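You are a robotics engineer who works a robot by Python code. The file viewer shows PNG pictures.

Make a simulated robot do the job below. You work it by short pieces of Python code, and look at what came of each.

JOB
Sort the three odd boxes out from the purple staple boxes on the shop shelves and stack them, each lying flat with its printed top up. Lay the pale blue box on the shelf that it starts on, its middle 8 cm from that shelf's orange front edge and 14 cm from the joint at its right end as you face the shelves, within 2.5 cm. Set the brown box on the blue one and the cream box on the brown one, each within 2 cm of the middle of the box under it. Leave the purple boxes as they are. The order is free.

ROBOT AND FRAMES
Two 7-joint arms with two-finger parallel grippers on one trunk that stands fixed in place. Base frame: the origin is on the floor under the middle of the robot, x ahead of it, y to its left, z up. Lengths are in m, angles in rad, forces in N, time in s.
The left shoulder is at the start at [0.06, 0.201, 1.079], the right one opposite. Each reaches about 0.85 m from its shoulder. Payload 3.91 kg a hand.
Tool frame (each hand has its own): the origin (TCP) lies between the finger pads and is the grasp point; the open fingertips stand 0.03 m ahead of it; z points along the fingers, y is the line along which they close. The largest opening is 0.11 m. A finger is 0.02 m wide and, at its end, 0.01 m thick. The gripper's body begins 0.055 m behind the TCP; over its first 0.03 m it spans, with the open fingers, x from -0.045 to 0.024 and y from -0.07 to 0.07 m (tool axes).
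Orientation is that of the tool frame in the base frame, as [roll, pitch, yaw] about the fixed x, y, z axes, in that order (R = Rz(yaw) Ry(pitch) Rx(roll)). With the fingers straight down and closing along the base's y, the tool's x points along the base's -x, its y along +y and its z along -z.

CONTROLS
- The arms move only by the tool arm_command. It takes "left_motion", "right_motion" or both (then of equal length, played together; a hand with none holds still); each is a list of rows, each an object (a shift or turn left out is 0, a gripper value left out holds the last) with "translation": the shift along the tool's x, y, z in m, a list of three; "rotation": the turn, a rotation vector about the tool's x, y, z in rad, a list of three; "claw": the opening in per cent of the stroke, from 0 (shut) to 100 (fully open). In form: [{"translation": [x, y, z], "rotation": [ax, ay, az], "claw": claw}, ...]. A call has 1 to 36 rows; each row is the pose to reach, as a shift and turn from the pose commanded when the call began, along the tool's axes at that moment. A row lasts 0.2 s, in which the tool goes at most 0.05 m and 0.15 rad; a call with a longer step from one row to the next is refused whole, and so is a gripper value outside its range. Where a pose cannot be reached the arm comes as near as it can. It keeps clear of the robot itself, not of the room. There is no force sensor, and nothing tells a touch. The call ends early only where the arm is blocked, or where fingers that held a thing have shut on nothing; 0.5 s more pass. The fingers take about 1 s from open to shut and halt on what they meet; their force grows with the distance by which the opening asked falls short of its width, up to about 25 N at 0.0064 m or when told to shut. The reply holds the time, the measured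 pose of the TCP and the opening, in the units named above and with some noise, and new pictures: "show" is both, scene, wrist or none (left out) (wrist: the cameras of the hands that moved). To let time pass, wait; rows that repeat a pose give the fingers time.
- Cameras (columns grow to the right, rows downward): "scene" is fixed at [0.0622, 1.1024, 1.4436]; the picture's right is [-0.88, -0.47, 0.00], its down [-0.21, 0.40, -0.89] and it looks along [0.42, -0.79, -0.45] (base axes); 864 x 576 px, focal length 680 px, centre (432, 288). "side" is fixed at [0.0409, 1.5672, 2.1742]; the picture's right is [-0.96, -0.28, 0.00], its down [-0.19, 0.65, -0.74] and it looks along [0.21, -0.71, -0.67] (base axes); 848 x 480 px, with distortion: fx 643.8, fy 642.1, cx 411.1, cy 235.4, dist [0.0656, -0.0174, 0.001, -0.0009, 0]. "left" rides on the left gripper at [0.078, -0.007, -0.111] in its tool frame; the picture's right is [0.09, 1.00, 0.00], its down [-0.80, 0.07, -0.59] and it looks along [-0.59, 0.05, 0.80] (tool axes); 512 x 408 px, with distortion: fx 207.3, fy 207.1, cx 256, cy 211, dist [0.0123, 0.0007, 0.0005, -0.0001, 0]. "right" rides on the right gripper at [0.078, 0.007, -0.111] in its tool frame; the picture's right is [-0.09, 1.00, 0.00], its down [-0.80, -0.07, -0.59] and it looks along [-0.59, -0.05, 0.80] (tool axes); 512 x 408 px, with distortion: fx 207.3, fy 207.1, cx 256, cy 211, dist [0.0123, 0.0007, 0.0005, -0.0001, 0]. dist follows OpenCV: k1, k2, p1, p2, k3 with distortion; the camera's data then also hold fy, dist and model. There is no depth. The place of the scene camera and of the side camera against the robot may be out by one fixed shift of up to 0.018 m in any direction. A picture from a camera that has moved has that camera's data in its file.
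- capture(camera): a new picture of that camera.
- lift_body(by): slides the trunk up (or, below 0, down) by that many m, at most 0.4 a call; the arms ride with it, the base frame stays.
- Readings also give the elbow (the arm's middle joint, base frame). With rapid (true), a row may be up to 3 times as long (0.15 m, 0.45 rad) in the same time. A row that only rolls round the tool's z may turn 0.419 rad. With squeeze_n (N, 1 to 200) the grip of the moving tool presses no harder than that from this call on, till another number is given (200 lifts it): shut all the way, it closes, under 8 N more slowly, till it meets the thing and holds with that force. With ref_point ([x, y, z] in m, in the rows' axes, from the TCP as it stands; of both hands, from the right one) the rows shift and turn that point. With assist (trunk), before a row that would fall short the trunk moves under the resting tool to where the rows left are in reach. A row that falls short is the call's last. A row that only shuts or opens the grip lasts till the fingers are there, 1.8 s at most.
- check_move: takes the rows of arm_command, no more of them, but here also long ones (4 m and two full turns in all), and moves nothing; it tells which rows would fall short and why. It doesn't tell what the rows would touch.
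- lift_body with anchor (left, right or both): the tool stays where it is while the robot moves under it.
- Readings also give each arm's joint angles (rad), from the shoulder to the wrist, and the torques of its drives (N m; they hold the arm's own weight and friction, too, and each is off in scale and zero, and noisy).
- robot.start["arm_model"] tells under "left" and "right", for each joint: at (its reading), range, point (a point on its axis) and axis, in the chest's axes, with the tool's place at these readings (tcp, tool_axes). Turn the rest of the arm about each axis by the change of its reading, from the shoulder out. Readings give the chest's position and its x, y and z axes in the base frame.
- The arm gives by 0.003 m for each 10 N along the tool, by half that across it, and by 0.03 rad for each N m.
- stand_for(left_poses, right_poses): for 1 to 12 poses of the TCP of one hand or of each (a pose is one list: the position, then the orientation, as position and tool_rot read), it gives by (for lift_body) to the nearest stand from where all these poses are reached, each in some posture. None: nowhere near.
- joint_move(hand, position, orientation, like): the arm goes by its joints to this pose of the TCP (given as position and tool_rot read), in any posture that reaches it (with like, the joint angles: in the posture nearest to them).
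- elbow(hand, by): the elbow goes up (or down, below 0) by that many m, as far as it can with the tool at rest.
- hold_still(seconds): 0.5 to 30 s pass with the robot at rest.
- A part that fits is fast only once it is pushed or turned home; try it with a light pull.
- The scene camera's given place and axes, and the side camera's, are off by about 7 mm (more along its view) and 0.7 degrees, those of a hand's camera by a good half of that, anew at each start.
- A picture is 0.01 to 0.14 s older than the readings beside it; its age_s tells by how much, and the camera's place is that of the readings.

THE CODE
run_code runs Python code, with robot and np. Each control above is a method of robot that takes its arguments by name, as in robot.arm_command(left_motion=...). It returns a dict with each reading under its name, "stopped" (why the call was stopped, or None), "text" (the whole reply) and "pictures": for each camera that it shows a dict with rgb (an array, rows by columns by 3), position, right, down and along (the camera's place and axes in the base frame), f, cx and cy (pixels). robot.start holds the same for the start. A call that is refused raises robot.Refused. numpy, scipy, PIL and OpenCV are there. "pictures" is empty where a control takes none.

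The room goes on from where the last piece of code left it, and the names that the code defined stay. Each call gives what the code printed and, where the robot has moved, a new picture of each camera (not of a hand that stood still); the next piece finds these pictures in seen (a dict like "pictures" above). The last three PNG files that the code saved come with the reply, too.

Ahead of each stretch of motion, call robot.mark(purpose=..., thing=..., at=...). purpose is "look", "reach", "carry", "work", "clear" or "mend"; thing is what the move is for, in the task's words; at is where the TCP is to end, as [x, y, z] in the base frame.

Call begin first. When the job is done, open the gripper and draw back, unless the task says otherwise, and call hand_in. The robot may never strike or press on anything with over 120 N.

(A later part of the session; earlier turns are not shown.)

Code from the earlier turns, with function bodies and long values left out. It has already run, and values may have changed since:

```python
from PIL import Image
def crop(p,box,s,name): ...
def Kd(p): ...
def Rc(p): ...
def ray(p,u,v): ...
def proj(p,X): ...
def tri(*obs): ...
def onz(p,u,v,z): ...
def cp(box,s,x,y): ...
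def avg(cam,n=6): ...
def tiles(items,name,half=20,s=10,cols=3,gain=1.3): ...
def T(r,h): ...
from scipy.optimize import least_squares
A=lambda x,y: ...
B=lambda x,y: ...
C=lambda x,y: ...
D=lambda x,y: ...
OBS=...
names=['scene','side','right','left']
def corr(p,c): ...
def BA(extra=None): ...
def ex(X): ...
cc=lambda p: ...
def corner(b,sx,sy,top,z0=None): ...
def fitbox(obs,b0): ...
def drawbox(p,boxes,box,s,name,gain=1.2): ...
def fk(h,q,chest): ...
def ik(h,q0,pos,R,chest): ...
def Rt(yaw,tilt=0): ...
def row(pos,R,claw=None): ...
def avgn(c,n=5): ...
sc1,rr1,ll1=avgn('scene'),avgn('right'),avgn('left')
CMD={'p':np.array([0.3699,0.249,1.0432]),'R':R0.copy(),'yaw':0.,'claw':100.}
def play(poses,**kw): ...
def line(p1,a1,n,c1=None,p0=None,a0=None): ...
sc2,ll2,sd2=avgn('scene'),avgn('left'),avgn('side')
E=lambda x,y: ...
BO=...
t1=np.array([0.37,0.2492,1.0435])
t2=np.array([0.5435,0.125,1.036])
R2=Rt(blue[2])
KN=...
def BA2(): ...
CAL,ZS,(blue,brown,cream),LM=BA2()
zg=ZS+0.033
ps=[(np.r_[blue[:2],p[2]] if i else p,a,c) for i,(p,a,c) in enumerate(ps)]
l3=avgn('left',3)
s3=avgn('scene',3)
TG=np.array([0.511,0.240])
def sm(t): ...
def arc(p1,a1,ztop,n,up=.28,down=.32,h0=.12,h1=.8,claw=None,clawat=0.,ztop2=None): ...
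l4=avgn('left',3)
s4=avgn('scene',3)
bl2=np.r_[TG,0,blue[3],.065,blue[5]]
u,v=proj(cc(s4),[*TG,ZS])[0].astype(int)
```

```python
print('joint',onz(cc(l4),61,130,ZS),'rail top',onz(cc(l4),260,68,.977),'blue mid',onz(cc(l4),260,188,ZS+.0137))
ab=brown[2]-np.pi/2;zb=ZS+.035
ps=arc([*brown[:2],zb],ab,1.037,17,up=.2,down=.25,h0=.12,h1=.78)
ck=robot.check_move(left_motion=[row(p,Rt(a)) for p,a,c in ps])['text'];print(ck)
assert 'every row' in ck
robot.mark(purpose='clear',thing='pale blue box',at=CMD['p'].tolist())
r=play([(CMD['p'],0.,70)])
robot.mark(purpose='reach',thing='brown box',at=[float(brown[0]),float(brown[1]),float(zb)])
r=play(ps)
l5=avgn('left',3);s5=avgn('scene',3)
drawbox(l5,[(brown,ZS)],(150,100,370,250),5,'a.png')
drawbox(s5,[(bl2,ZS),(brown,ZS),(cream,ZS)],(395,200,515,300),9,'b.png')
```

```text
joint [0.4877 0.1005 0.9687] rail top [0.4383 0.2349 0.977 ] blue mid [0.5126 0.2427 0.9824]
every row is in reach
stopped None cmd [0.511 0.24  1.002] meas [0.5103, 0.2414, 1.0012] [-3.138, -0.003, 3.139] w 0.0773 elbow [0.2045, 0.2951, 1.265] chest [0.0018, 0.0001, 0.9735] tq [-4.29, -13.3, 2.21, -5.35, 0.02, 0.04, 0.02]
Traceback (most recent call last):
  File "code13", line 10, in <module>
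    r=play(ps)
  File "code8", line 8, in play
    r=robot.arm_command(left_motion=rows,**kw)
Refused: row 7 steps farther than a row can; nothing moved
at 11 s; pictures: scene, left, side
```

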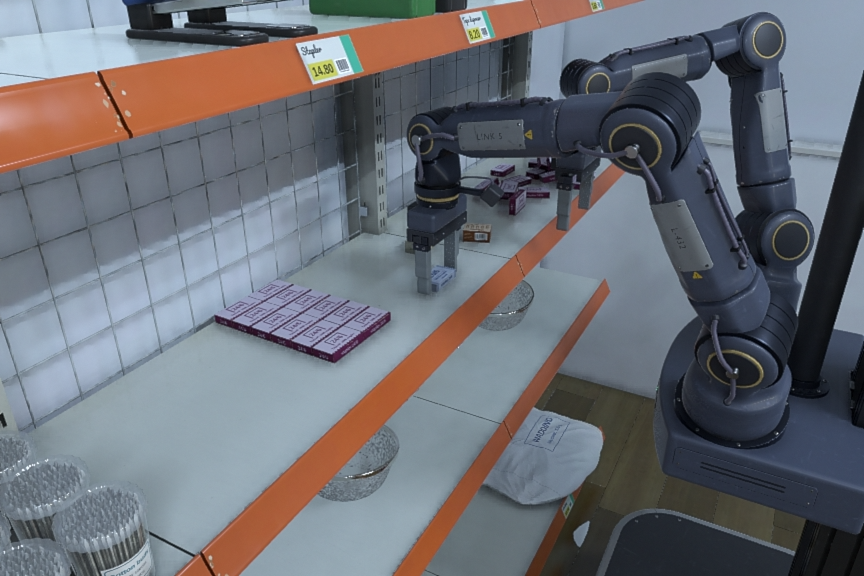

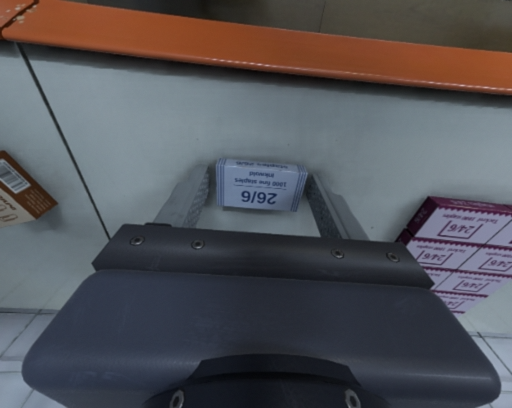

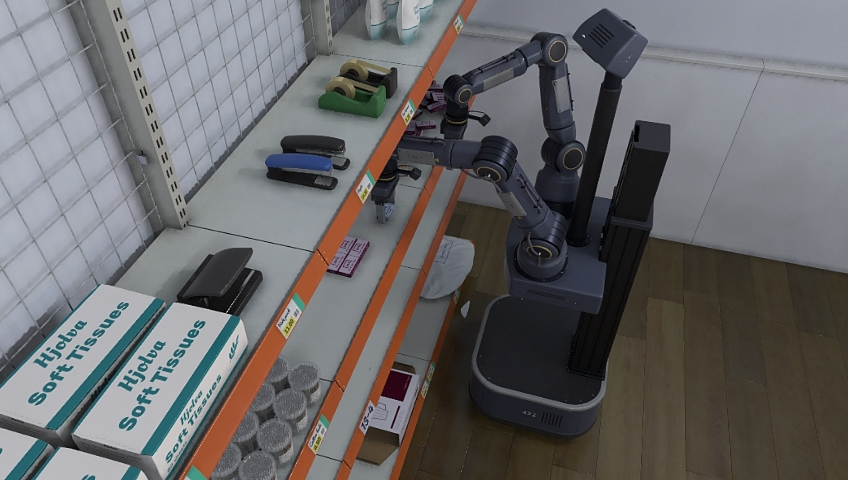

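```python
def steps(ps):
    P_=np.array([CMD['p']]+[p for p,_,_ in ps]);a=np.array([CMD['yaw']]+[a for _,a,_ in ps])
    s=np.linalg.norm(np.diff(P_,axis=0),axis=1).max(),abs(np.diff(a)).max();print('steps',np.round(s,3));assert s[0]<.049 and s[1]<.149
ps=arc([*brown[:2],zb],ab,1.037,19,up=.19,down=.24,h0=.12,h1=.79);steps(ps)
robot.mark(purpose='reach',thing='brown box',at=[float(brown[0]),float(brown[1]),float(zb)])
r=play(ps)
l5=avgn('left',3);s5=avgn('scene',3)
bl2[:2]=[.5126,.2425]
drawbox(l5,[(brown,ZS)],(150,100,370,250),5,'a.png')
drawbox(s5,[(bl2,ZS),(brown,ZS),(cream,ZS)],(395,200,515,300),9,'b.png')
```

```text
steps [0.023 0.145]
stopped None cmd [0.5324 0.0466 1.0037] meas [0.5321, 0.0456, 1.0029] [-3.136, -0.004, 1.908] w 0.0773 elbow [0.2751, 0.2259, 1.233] chest [0.002, -0.0003, 0.9735] tq [-4.77, -16.32, 2.65, -4.92, 0.0, -0.05, 0.05]
at 15 s; pictures: scene, left, side, a.png, b.png
```

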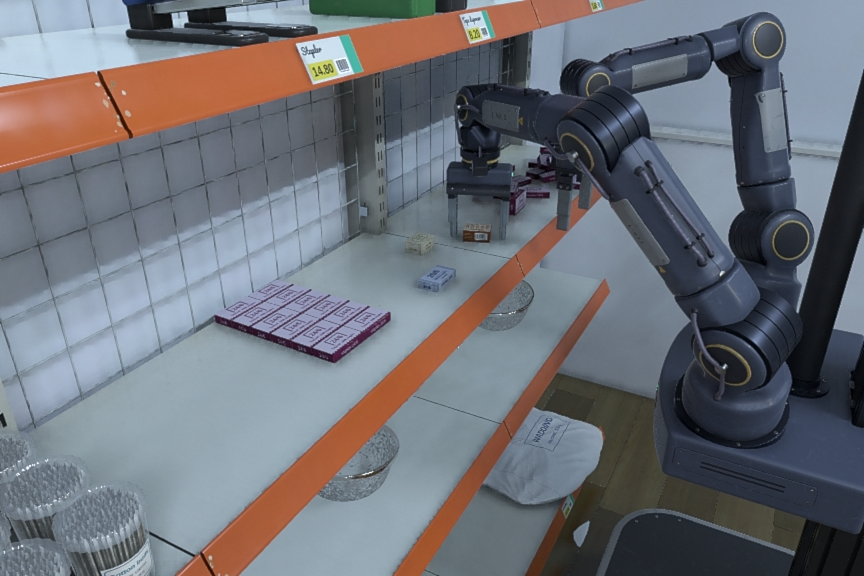

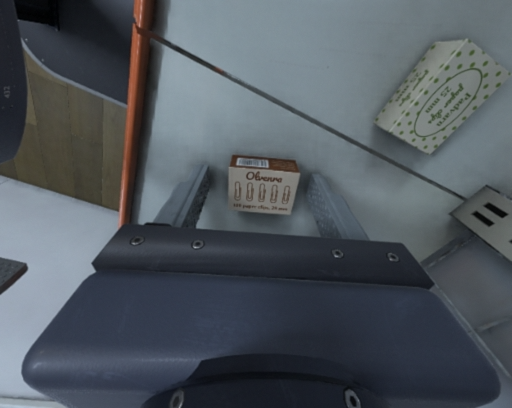

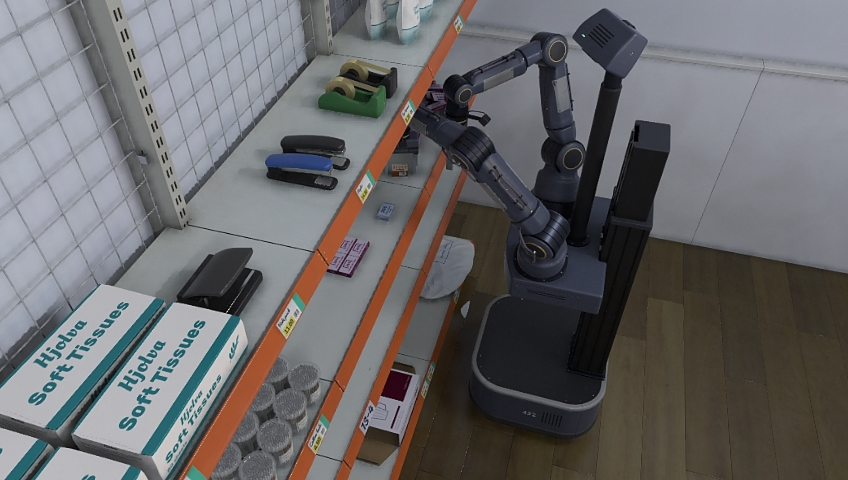

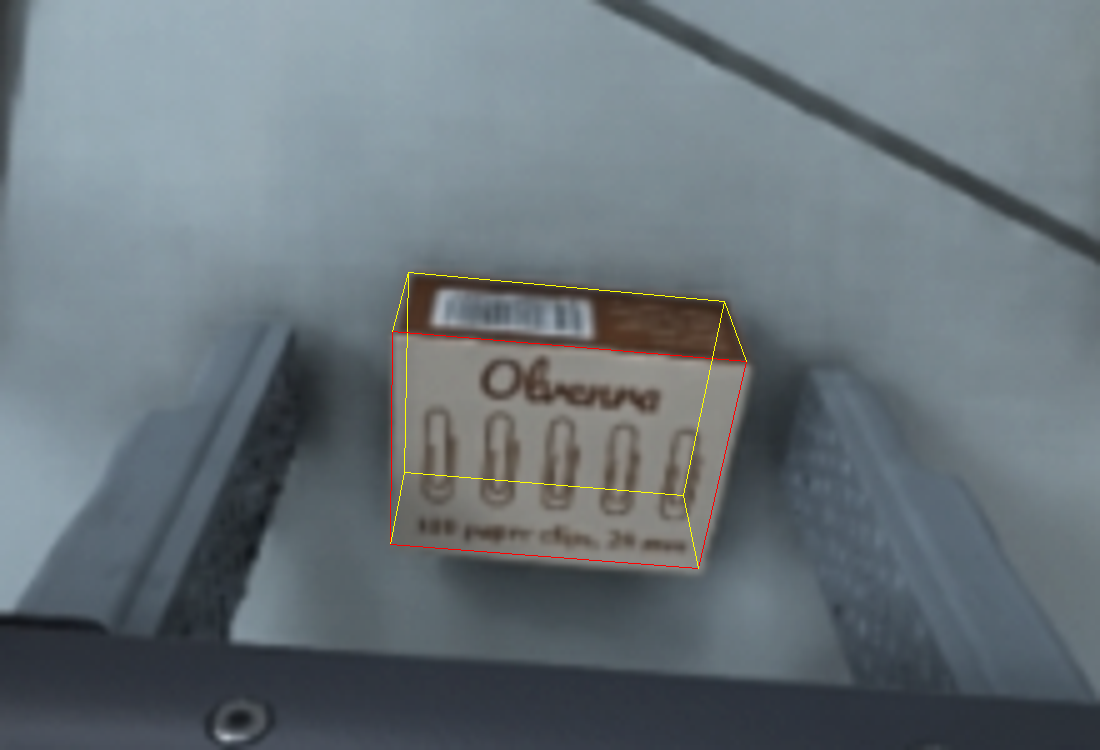

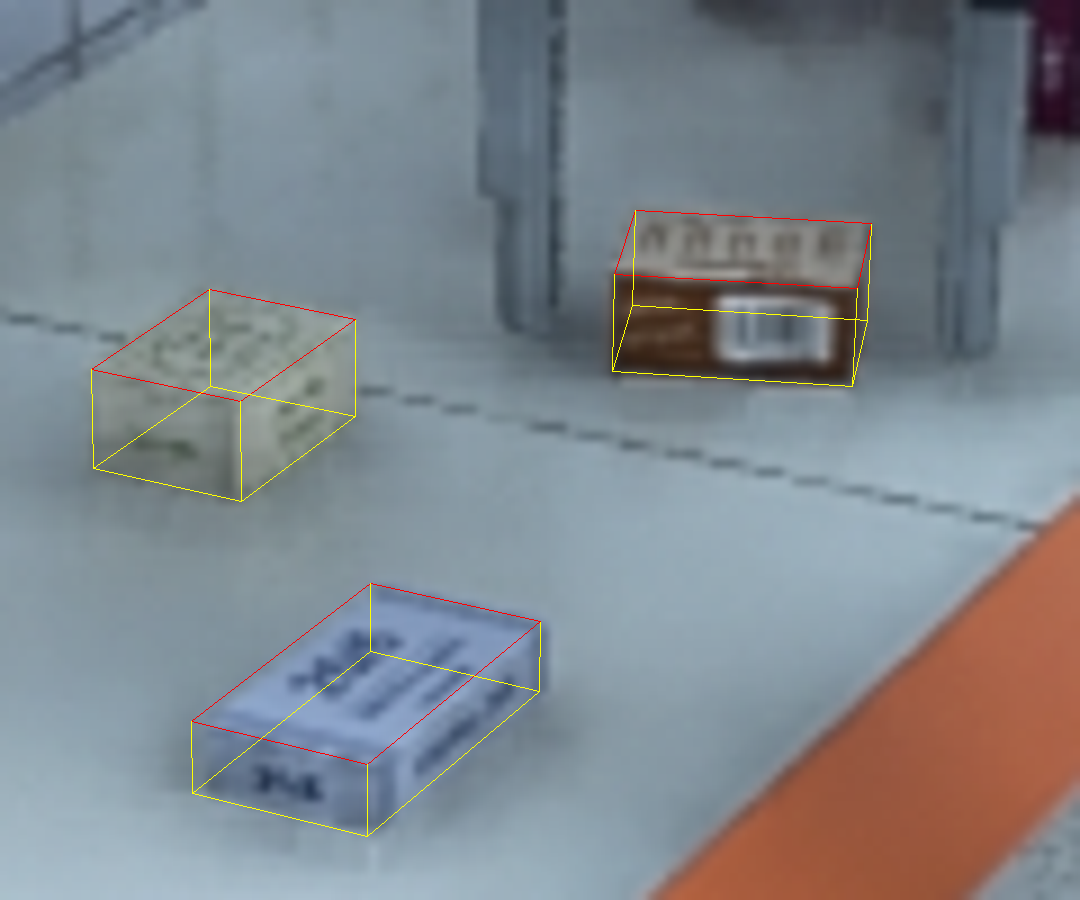

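```python
r=play([(CMD['p'],ab,0)],squeeze_n=12)
assert 0.043<r['left_width']<0.053
zp=zb+0.0142
robot.mark(purpose='carry',thing='brown box',at=[0.5125,0.241,float(zp)])
ps=arc([0.5125,0.241,zp],0.,1.038,19,up=.2,down=.24,h0=.1,h1=.78);steps(ps)
r=play(ps)
l6=avgn('left',3);s6=avgn('scene',3)
br2=np.r_[bl2[:2],0,brown[4],brown[3],brown[5]]
drawbox(l6,[(bl2,ZS),(br2,ZS+bl2[5])],(150,100,370,250),5,'a.png')
crop(s6,(395,230,485,305),12,'b.png')
drawbox(l5,[(cream,ZS)],(360,20,512,170),6,'c.png')
```

```text
stopped None cmd [0.5324 0.0466 1.0037] meas [0.5322, 0.0457, 1.0034] [-3.136, -0.004, 1.908] w 0.0485 elbow [0.2751, 0.2259, 1.233] chest [0.002, -0.0003, 0.9735] tq [-5.35, -15.62, 2.76, -5.23, 0.02, 0.1, 0.02]
steps [0.023 0.142]
stopped None cmd [0.5125 0.241  1.0179] meas [0.5114, 0.2399, 1.0195] [-3.141, -0.001, 3.139] w 0.0481 elbow [0.204, 0.2897, 1.2677] chest [0.0017, 0.0001, 0.9736] tq [-3.56, -11.68, 2.03, -5.29, -0.08, -0.15, 0.0]
at 22 s; pictures: scene, left, side, a.png, b.png, c.png
```

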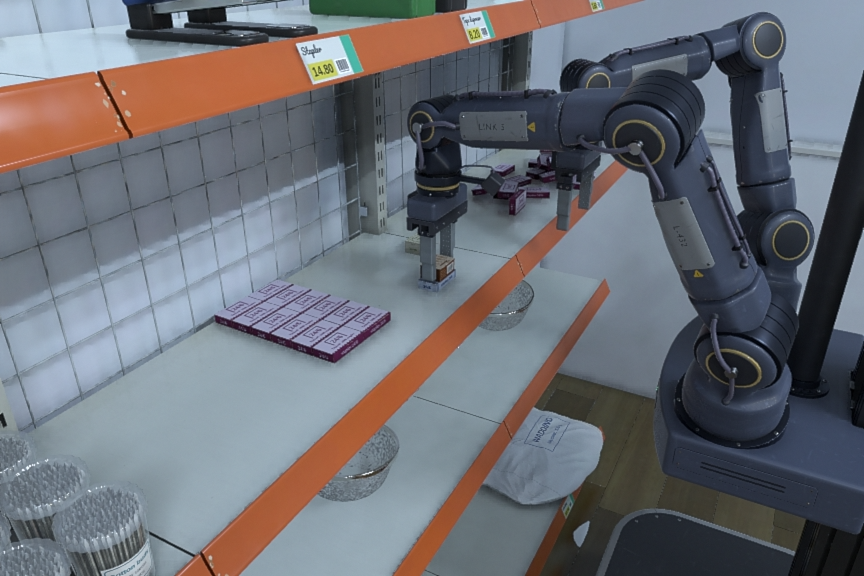

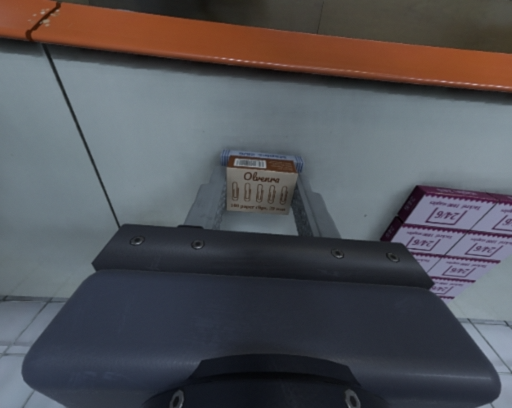

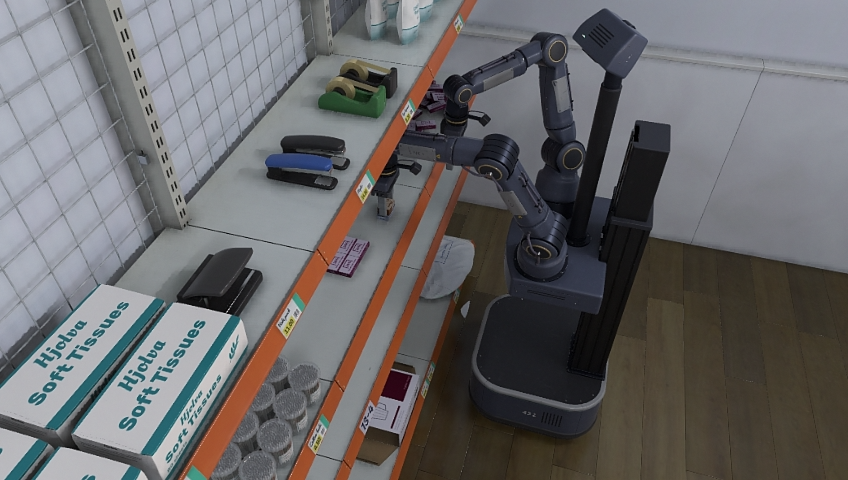

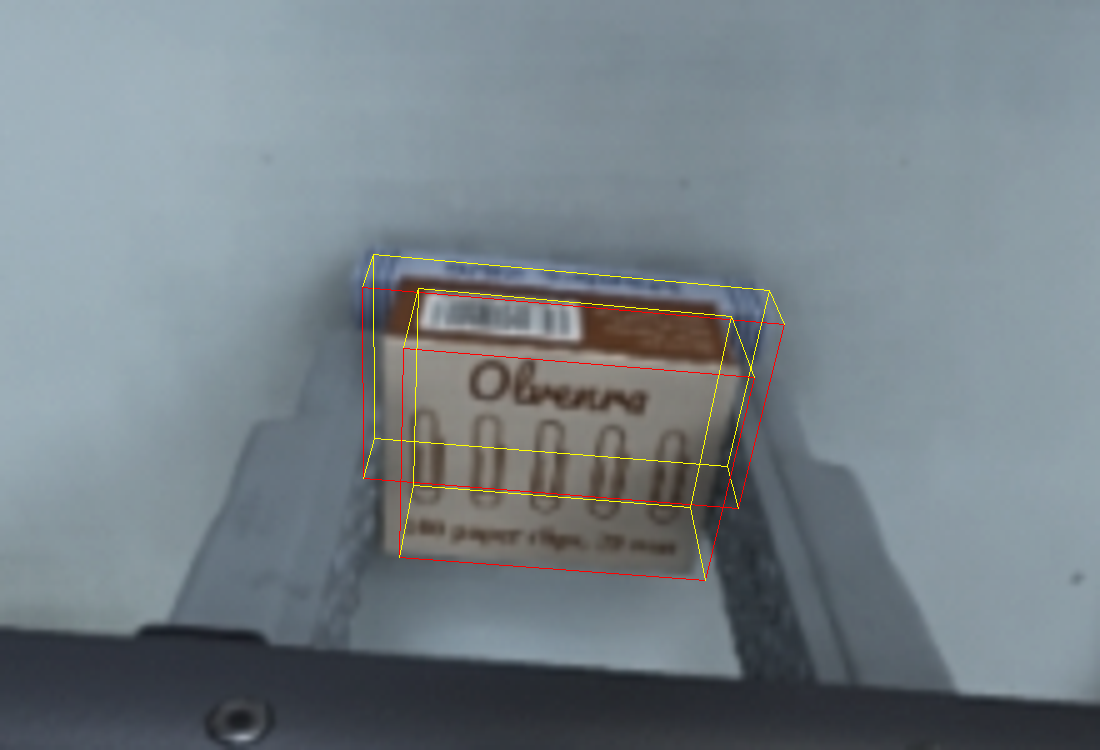

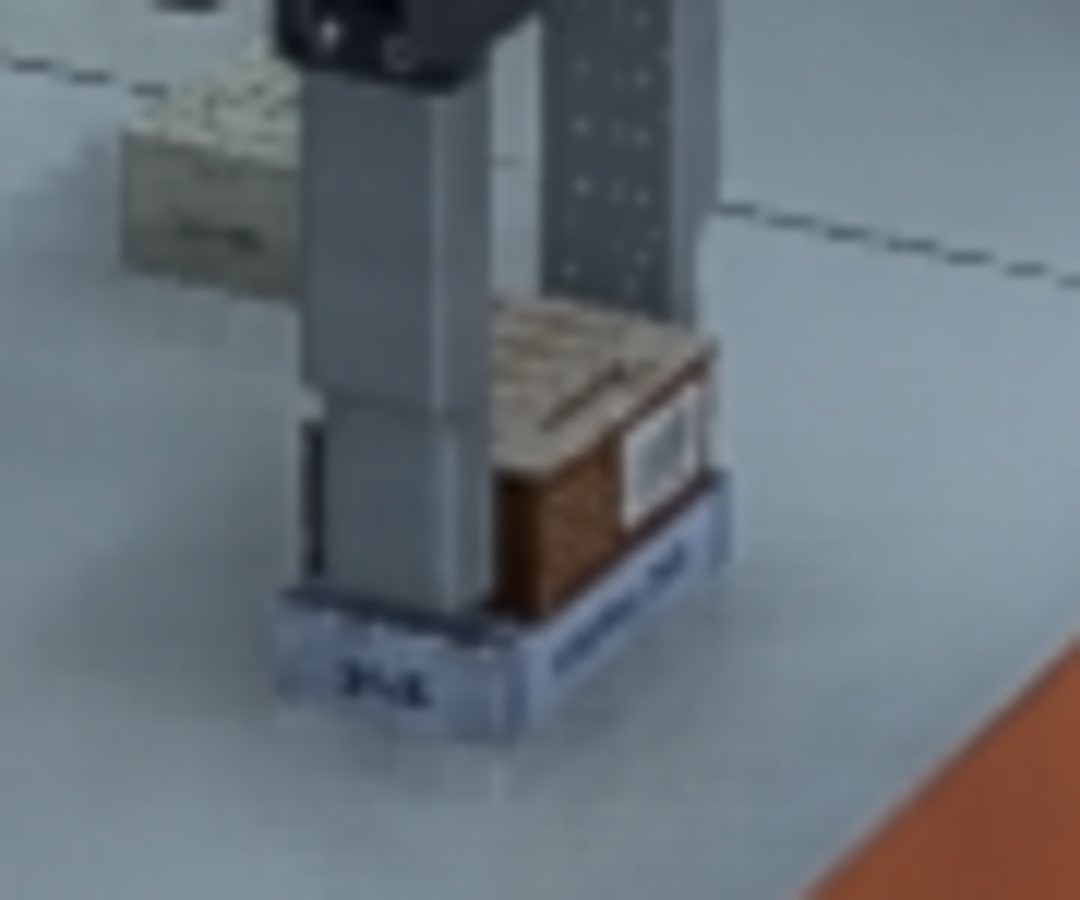

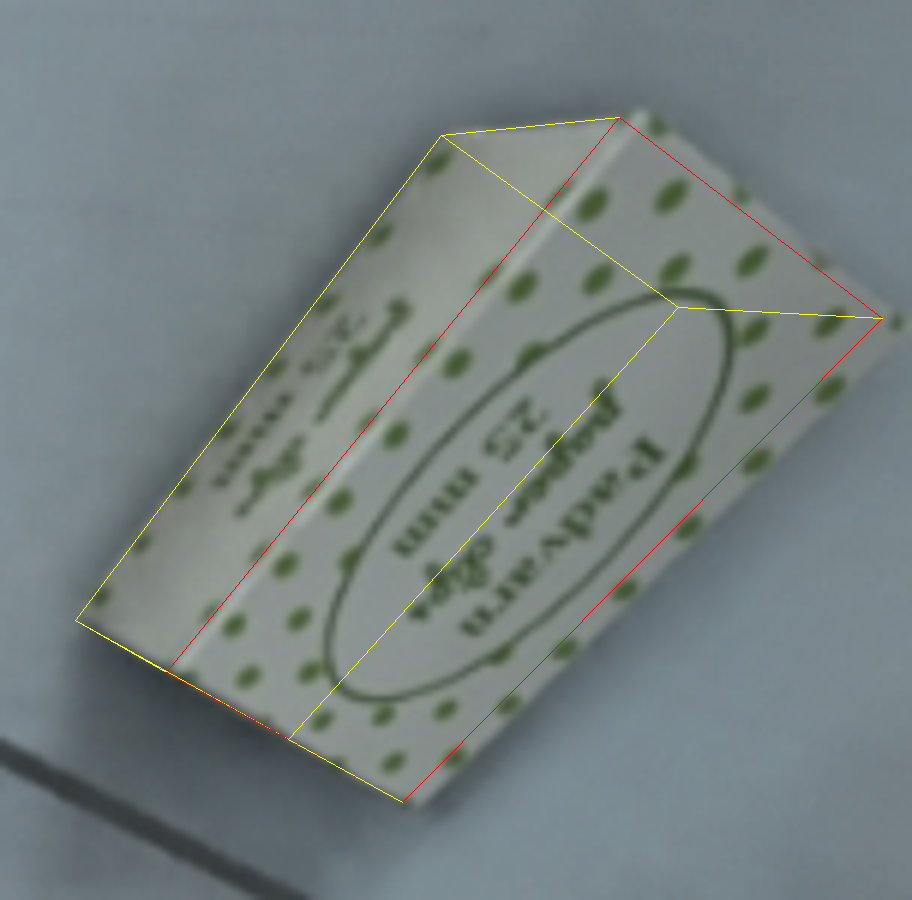

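```python
zc=ZS+.035;pc=[0.6005,0.1395,float(zc)]
ps=arc(pc,cream[2],1.047,14,up=.24,down=.28,h0=.19,h1=.76,ztop2=1.034);steps(ps)
ck=robot.check_move(left_motion=[row(p,Rt(a)) for p,a,c in ps])['text'];print(ck);assert 'every row' in ck
robot.mark(purpose='clear',thing='brown box',at=CMD['p'].tolist())
r=play([(CMD['p'],0.,62)])
robot.mark(purpose='reach',thing='cream box',at=pc)
r=play(ps)
l7=avgn('left',3);s7=avgn('scene',3)
br2[:2]=[.5115,.2402];bl2[:2]=[.512,.2415]
drawbox(l7,[(cream,ZS)],(150,100,370,250),5,'a.png')
drawbox(s7,[(bl2,ZS),(br2,ZS+bl2[5])],(395,225,485,305),12,'b.png')
```

```text
steps [0.025 0.001]
every row is in reach
stopped None cmd [0.5125 0.241  1.0179] meas [0.5098, 0.2403, 1.0174] [-3.139, -0.004, 3.138] w 0.0683 elbow [0.2053, 0.2909, 1.2649] chest [0.0019, 0.0001, 0.9735] tq [-4.45, -13.34, 2.13, -5.08, -0.02, -0.03, 0.05]
stopped None cmd [0.6005 0.1395 1.0037] meas [0.5995, 0.1391, 1.0039] [3.138, 0.0, -3.135] w 0.0683 elbow [0.2948, 0.2264, 1.2155] chest [0.0022, -0.0002, 0.9735] tq [-5.44, -17.9, 1.65, -5.35, -0.01, -0.06, 0.03]
at 25 s; pictures: scene, left, side, a.png, b.png
```

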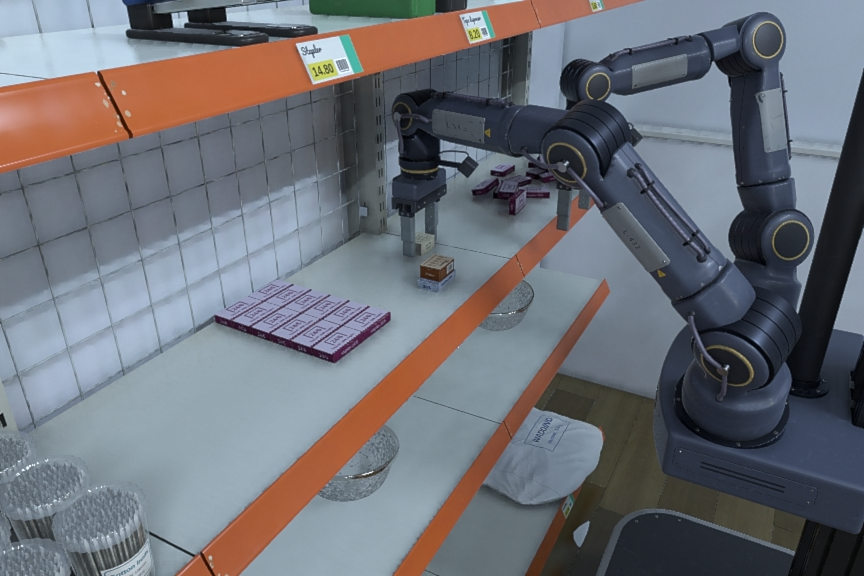

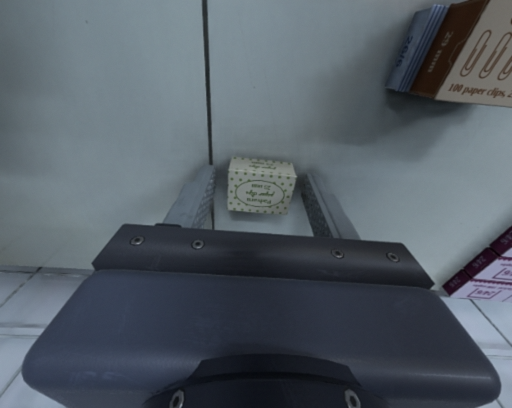

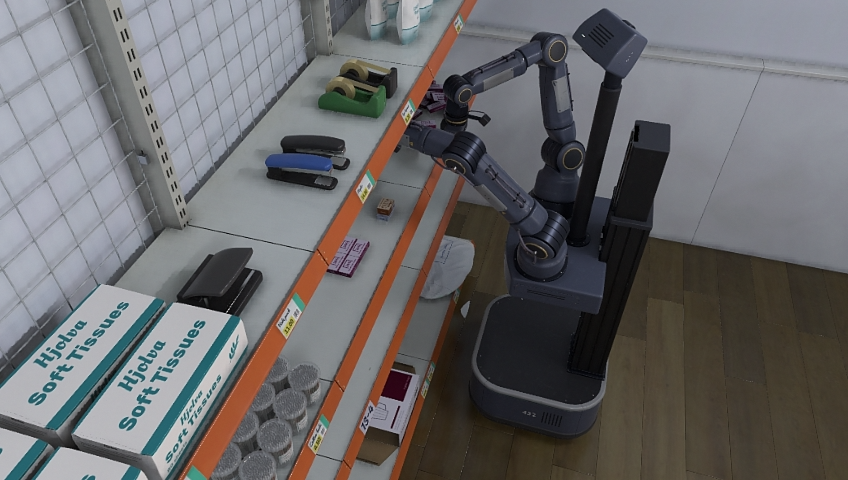

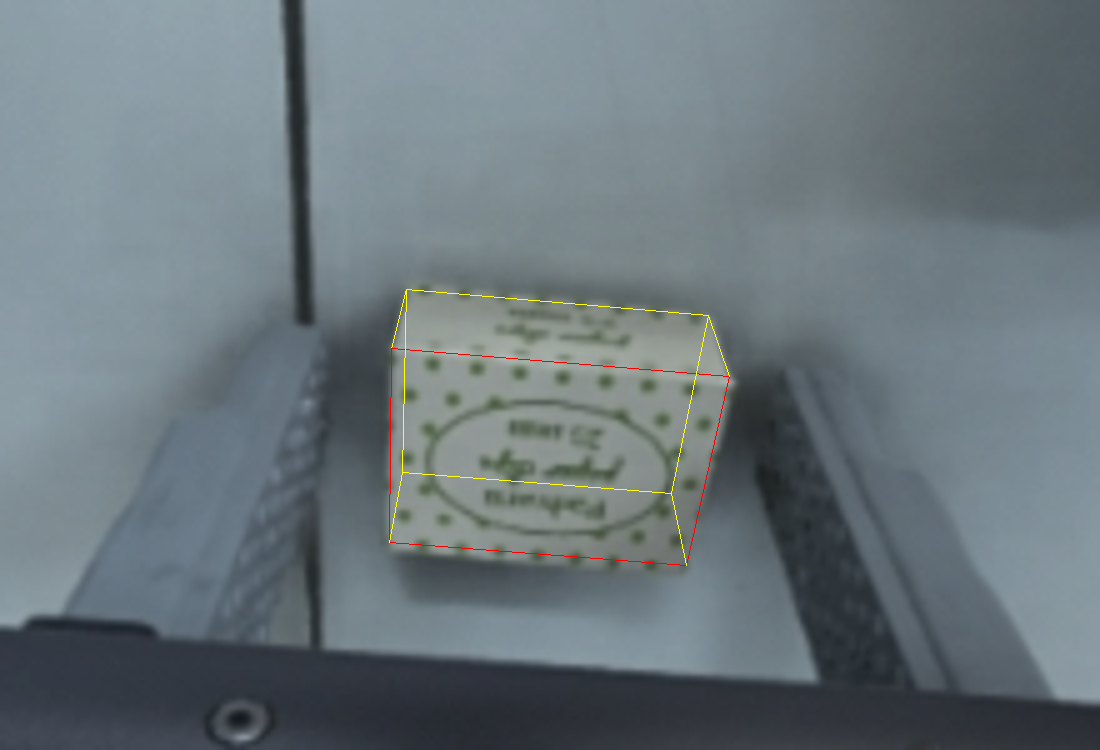

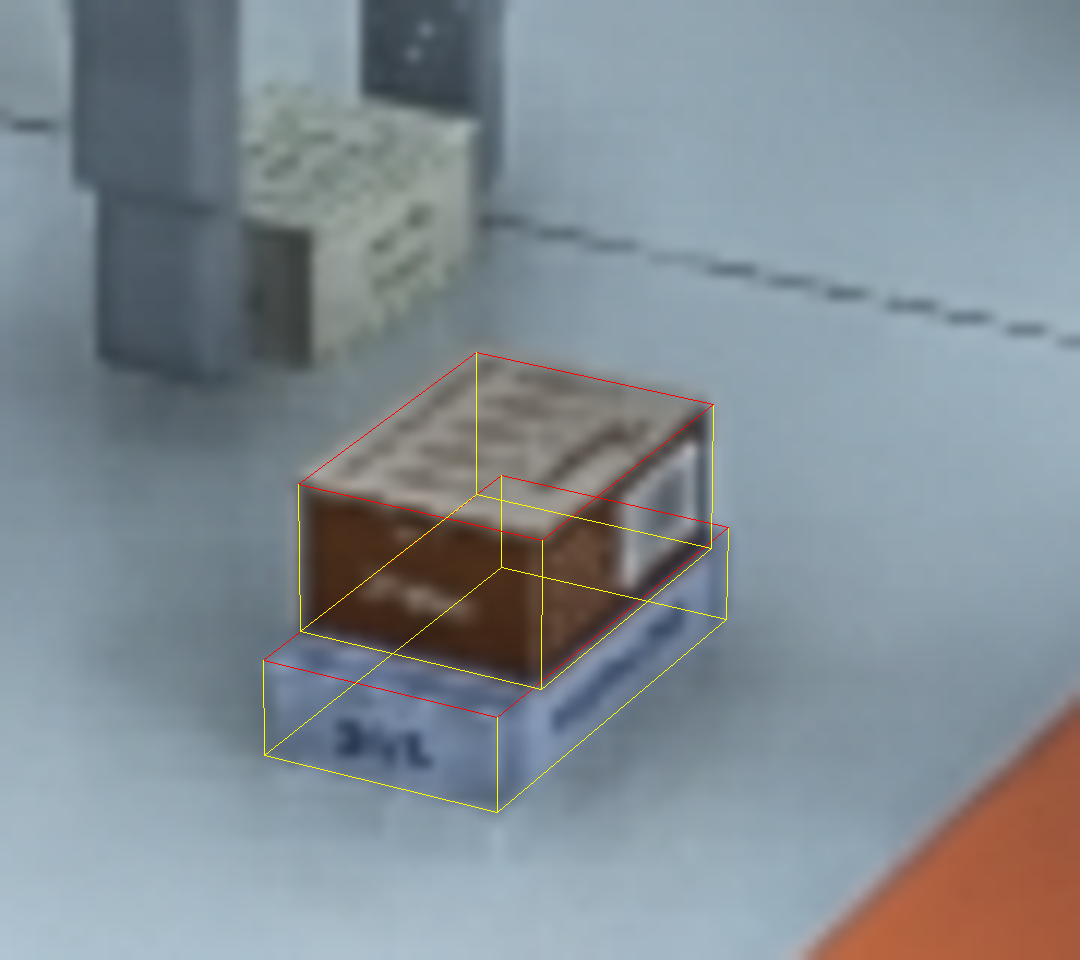

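```python
for uv in((470,93),(500,90),(530,90)):
    o,d=ray(cc(s6),*uv);X=o+d*(0.25-o[1])/d[1];print('forearm top at TCP z 1.0195',X.round(3))
    if X[0]>0.40: assert X[2]+(1.052-1.0195)<1.33
zp3=zc+0.0355
ps=arc([0.5115,0.240,zp3],0.,1.033,14,up=.25,down=.25,h0=.1,h1=.77,ztop2=1.052);steps(ps)
r=play([(CMD['p'],CMD['yaw'],0)],squeeze_n=12)
assert 0.042<r['left_width']<0.051
robot.mark(purpose='carry',thing='cream box',at=[0.5115,0.240,float(zp3)])
r=play(ps)
l8=avgn('left',3);s8=avgn('scene',3)
crop(l8,(150,100,370,250),5,'a.png')
crop(s8,(395,220,485,305),11,'b.png')
```

```text
forearm top at TCP z 1.0195 [0.457 0.25  1.267]
forearm top at TCP z 1.0195 [0.414 0.25  1.275]
forearm top at TCP z 1.0195 [0.372 0.25  1.279]
steps [0.022 0.001]
stopped None cmd [0.6005 0.1395 1.0037] meas [0.6, 0.139, 1.0042] [3.138, -0.002, -3.135] w 0.0464 elbow [0.2936, 0.2252, 1.2142] chest [0.0022, -0.0001, 0.9735] tq [-6.01, -17.97, 1.51, -5.32, -0.08, -0.04, 0.06]
stopped None cmd [0.5115 0.24   1.0392] meas [0.5082, 0.24, 1.0401] [3.137, 0.0, 3.14] w 0.0464 elbow [0.2028, 0.2917, 1.2665] chest [0.0018, 0.0001, 0.9737] tq [-3.85, -12.53, 2.16, -4.8, 0.12, -0.02, 0.03]
at 32 s; pictures: scene, left, side, a.png, b.png
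```

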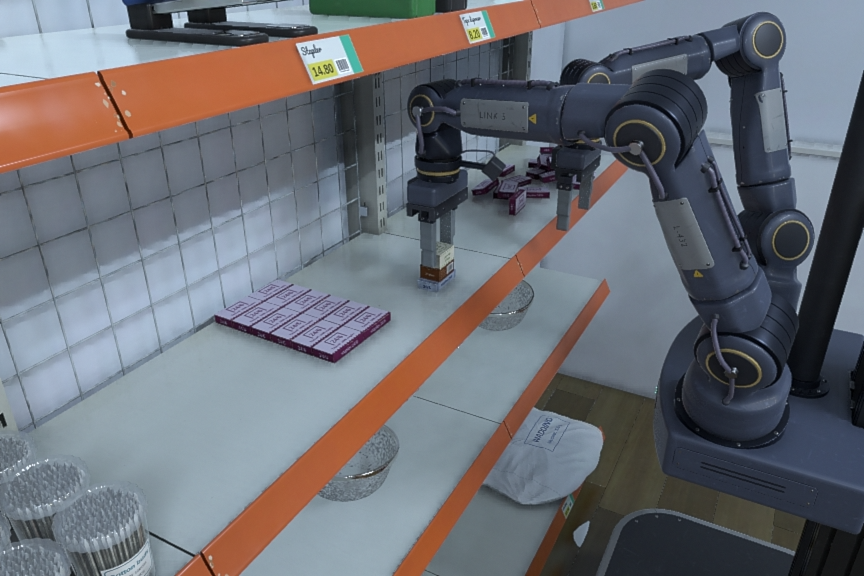

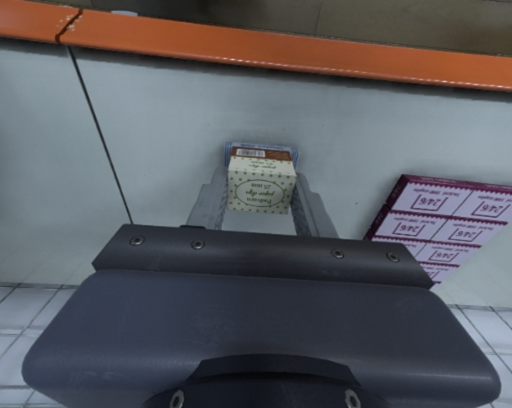

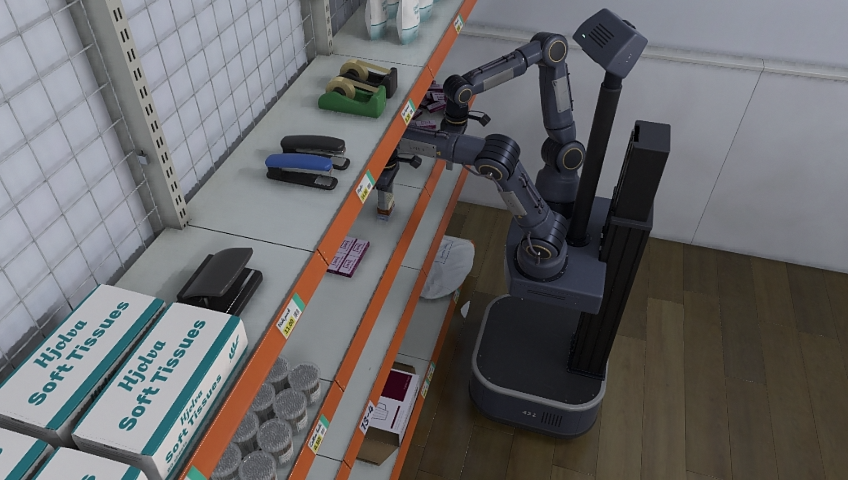

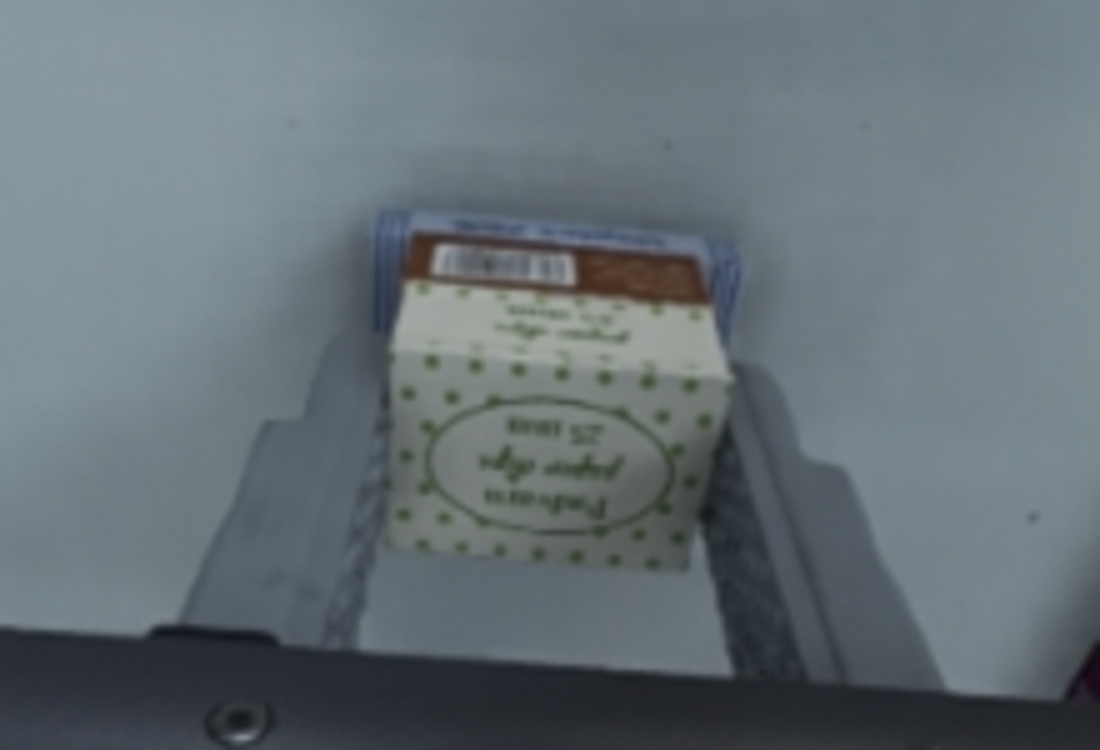

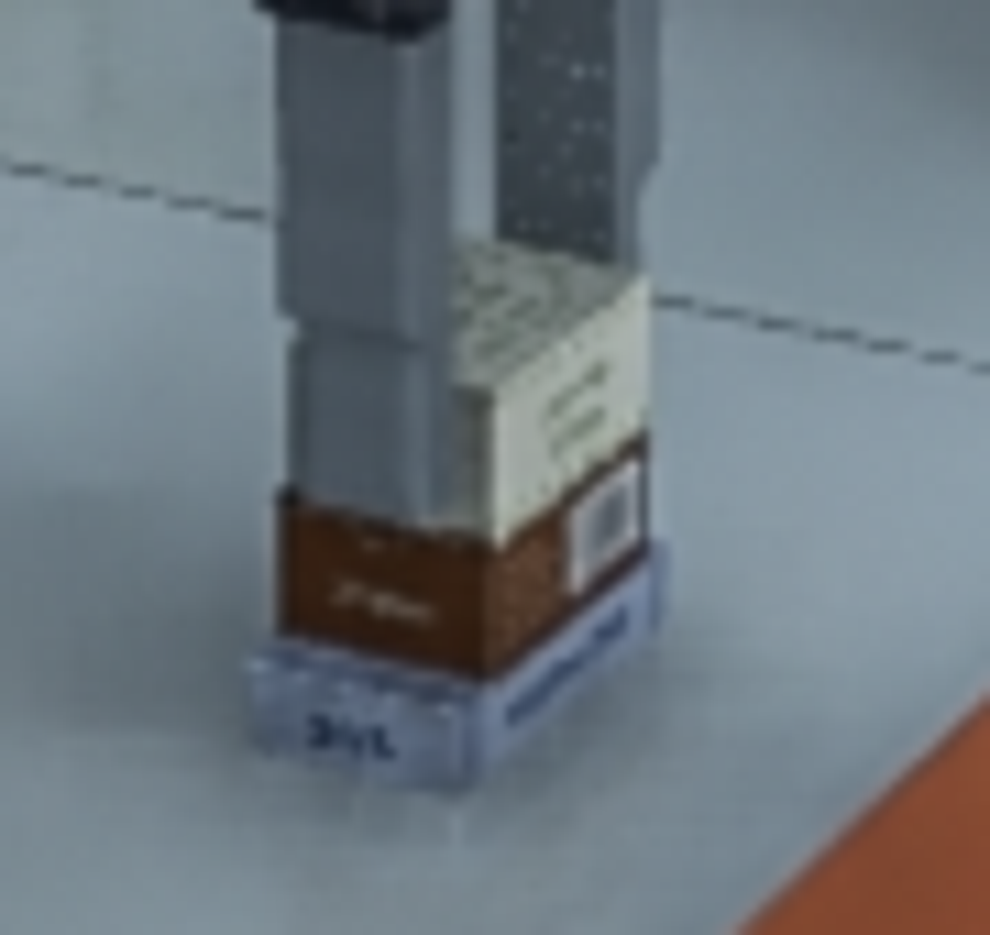

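```python
pe=[0.37,0.24,1.055]
ps=[(CMD['p'].copy(),0.,100)]+line(pe,0.,7);steps(ps)
robot.mark(purpose='clear',thing='cream box',at=pe)
r=play(ps)
s9,d9=avgn('scene'),avgn('side')
cr2=np.r_[.510,.240,0,cream[3:]]
st=[(bl2,ZS),(br2,ZS+bl2[5]),(cr2,ZS+bl2[5]+br2[5])]
drawbox(s9,st,(395,220,485,305),11,'a.png')
drawbox(d9,st,(355,180,420,235),14,'b.png')
o=Image.new('RGB',(1200,1320))
for i,p in enumerate((sc2,s9)): o.paste(Image.fromarray(p['rgb']).crop((200,145,600,365)).resize((1200,660),Image.BICUBIC),(0,660*i))
o.save('c.png')
print('from joint',bl2[1]-0.1003,'from rail top / lower lip',bl2[0]-LM['Jt'][0],bl2[0]-LM['Jb'][0])
```

```text
steps [0.032 0.   ]
stopped None cmd [0.37  0.24  1.055] meas [0.3685, 0.2417, 1.0549] [3.139, -0.002, 3.14] w 0.1101 elbow [0.0681, 0.3144, 1.2909] chest [0.0009, 0.0001, 0.9746] tq [-1.99, -6.39, 2.0, -5.14, 0.09, 0.1, -0.02]
from joint 0.1412 from rail top / lower lip 0.0760714274953258 0.09547976229760202
at 35 s; pictures: scene, left, side, a.png, b.png, c.png
```

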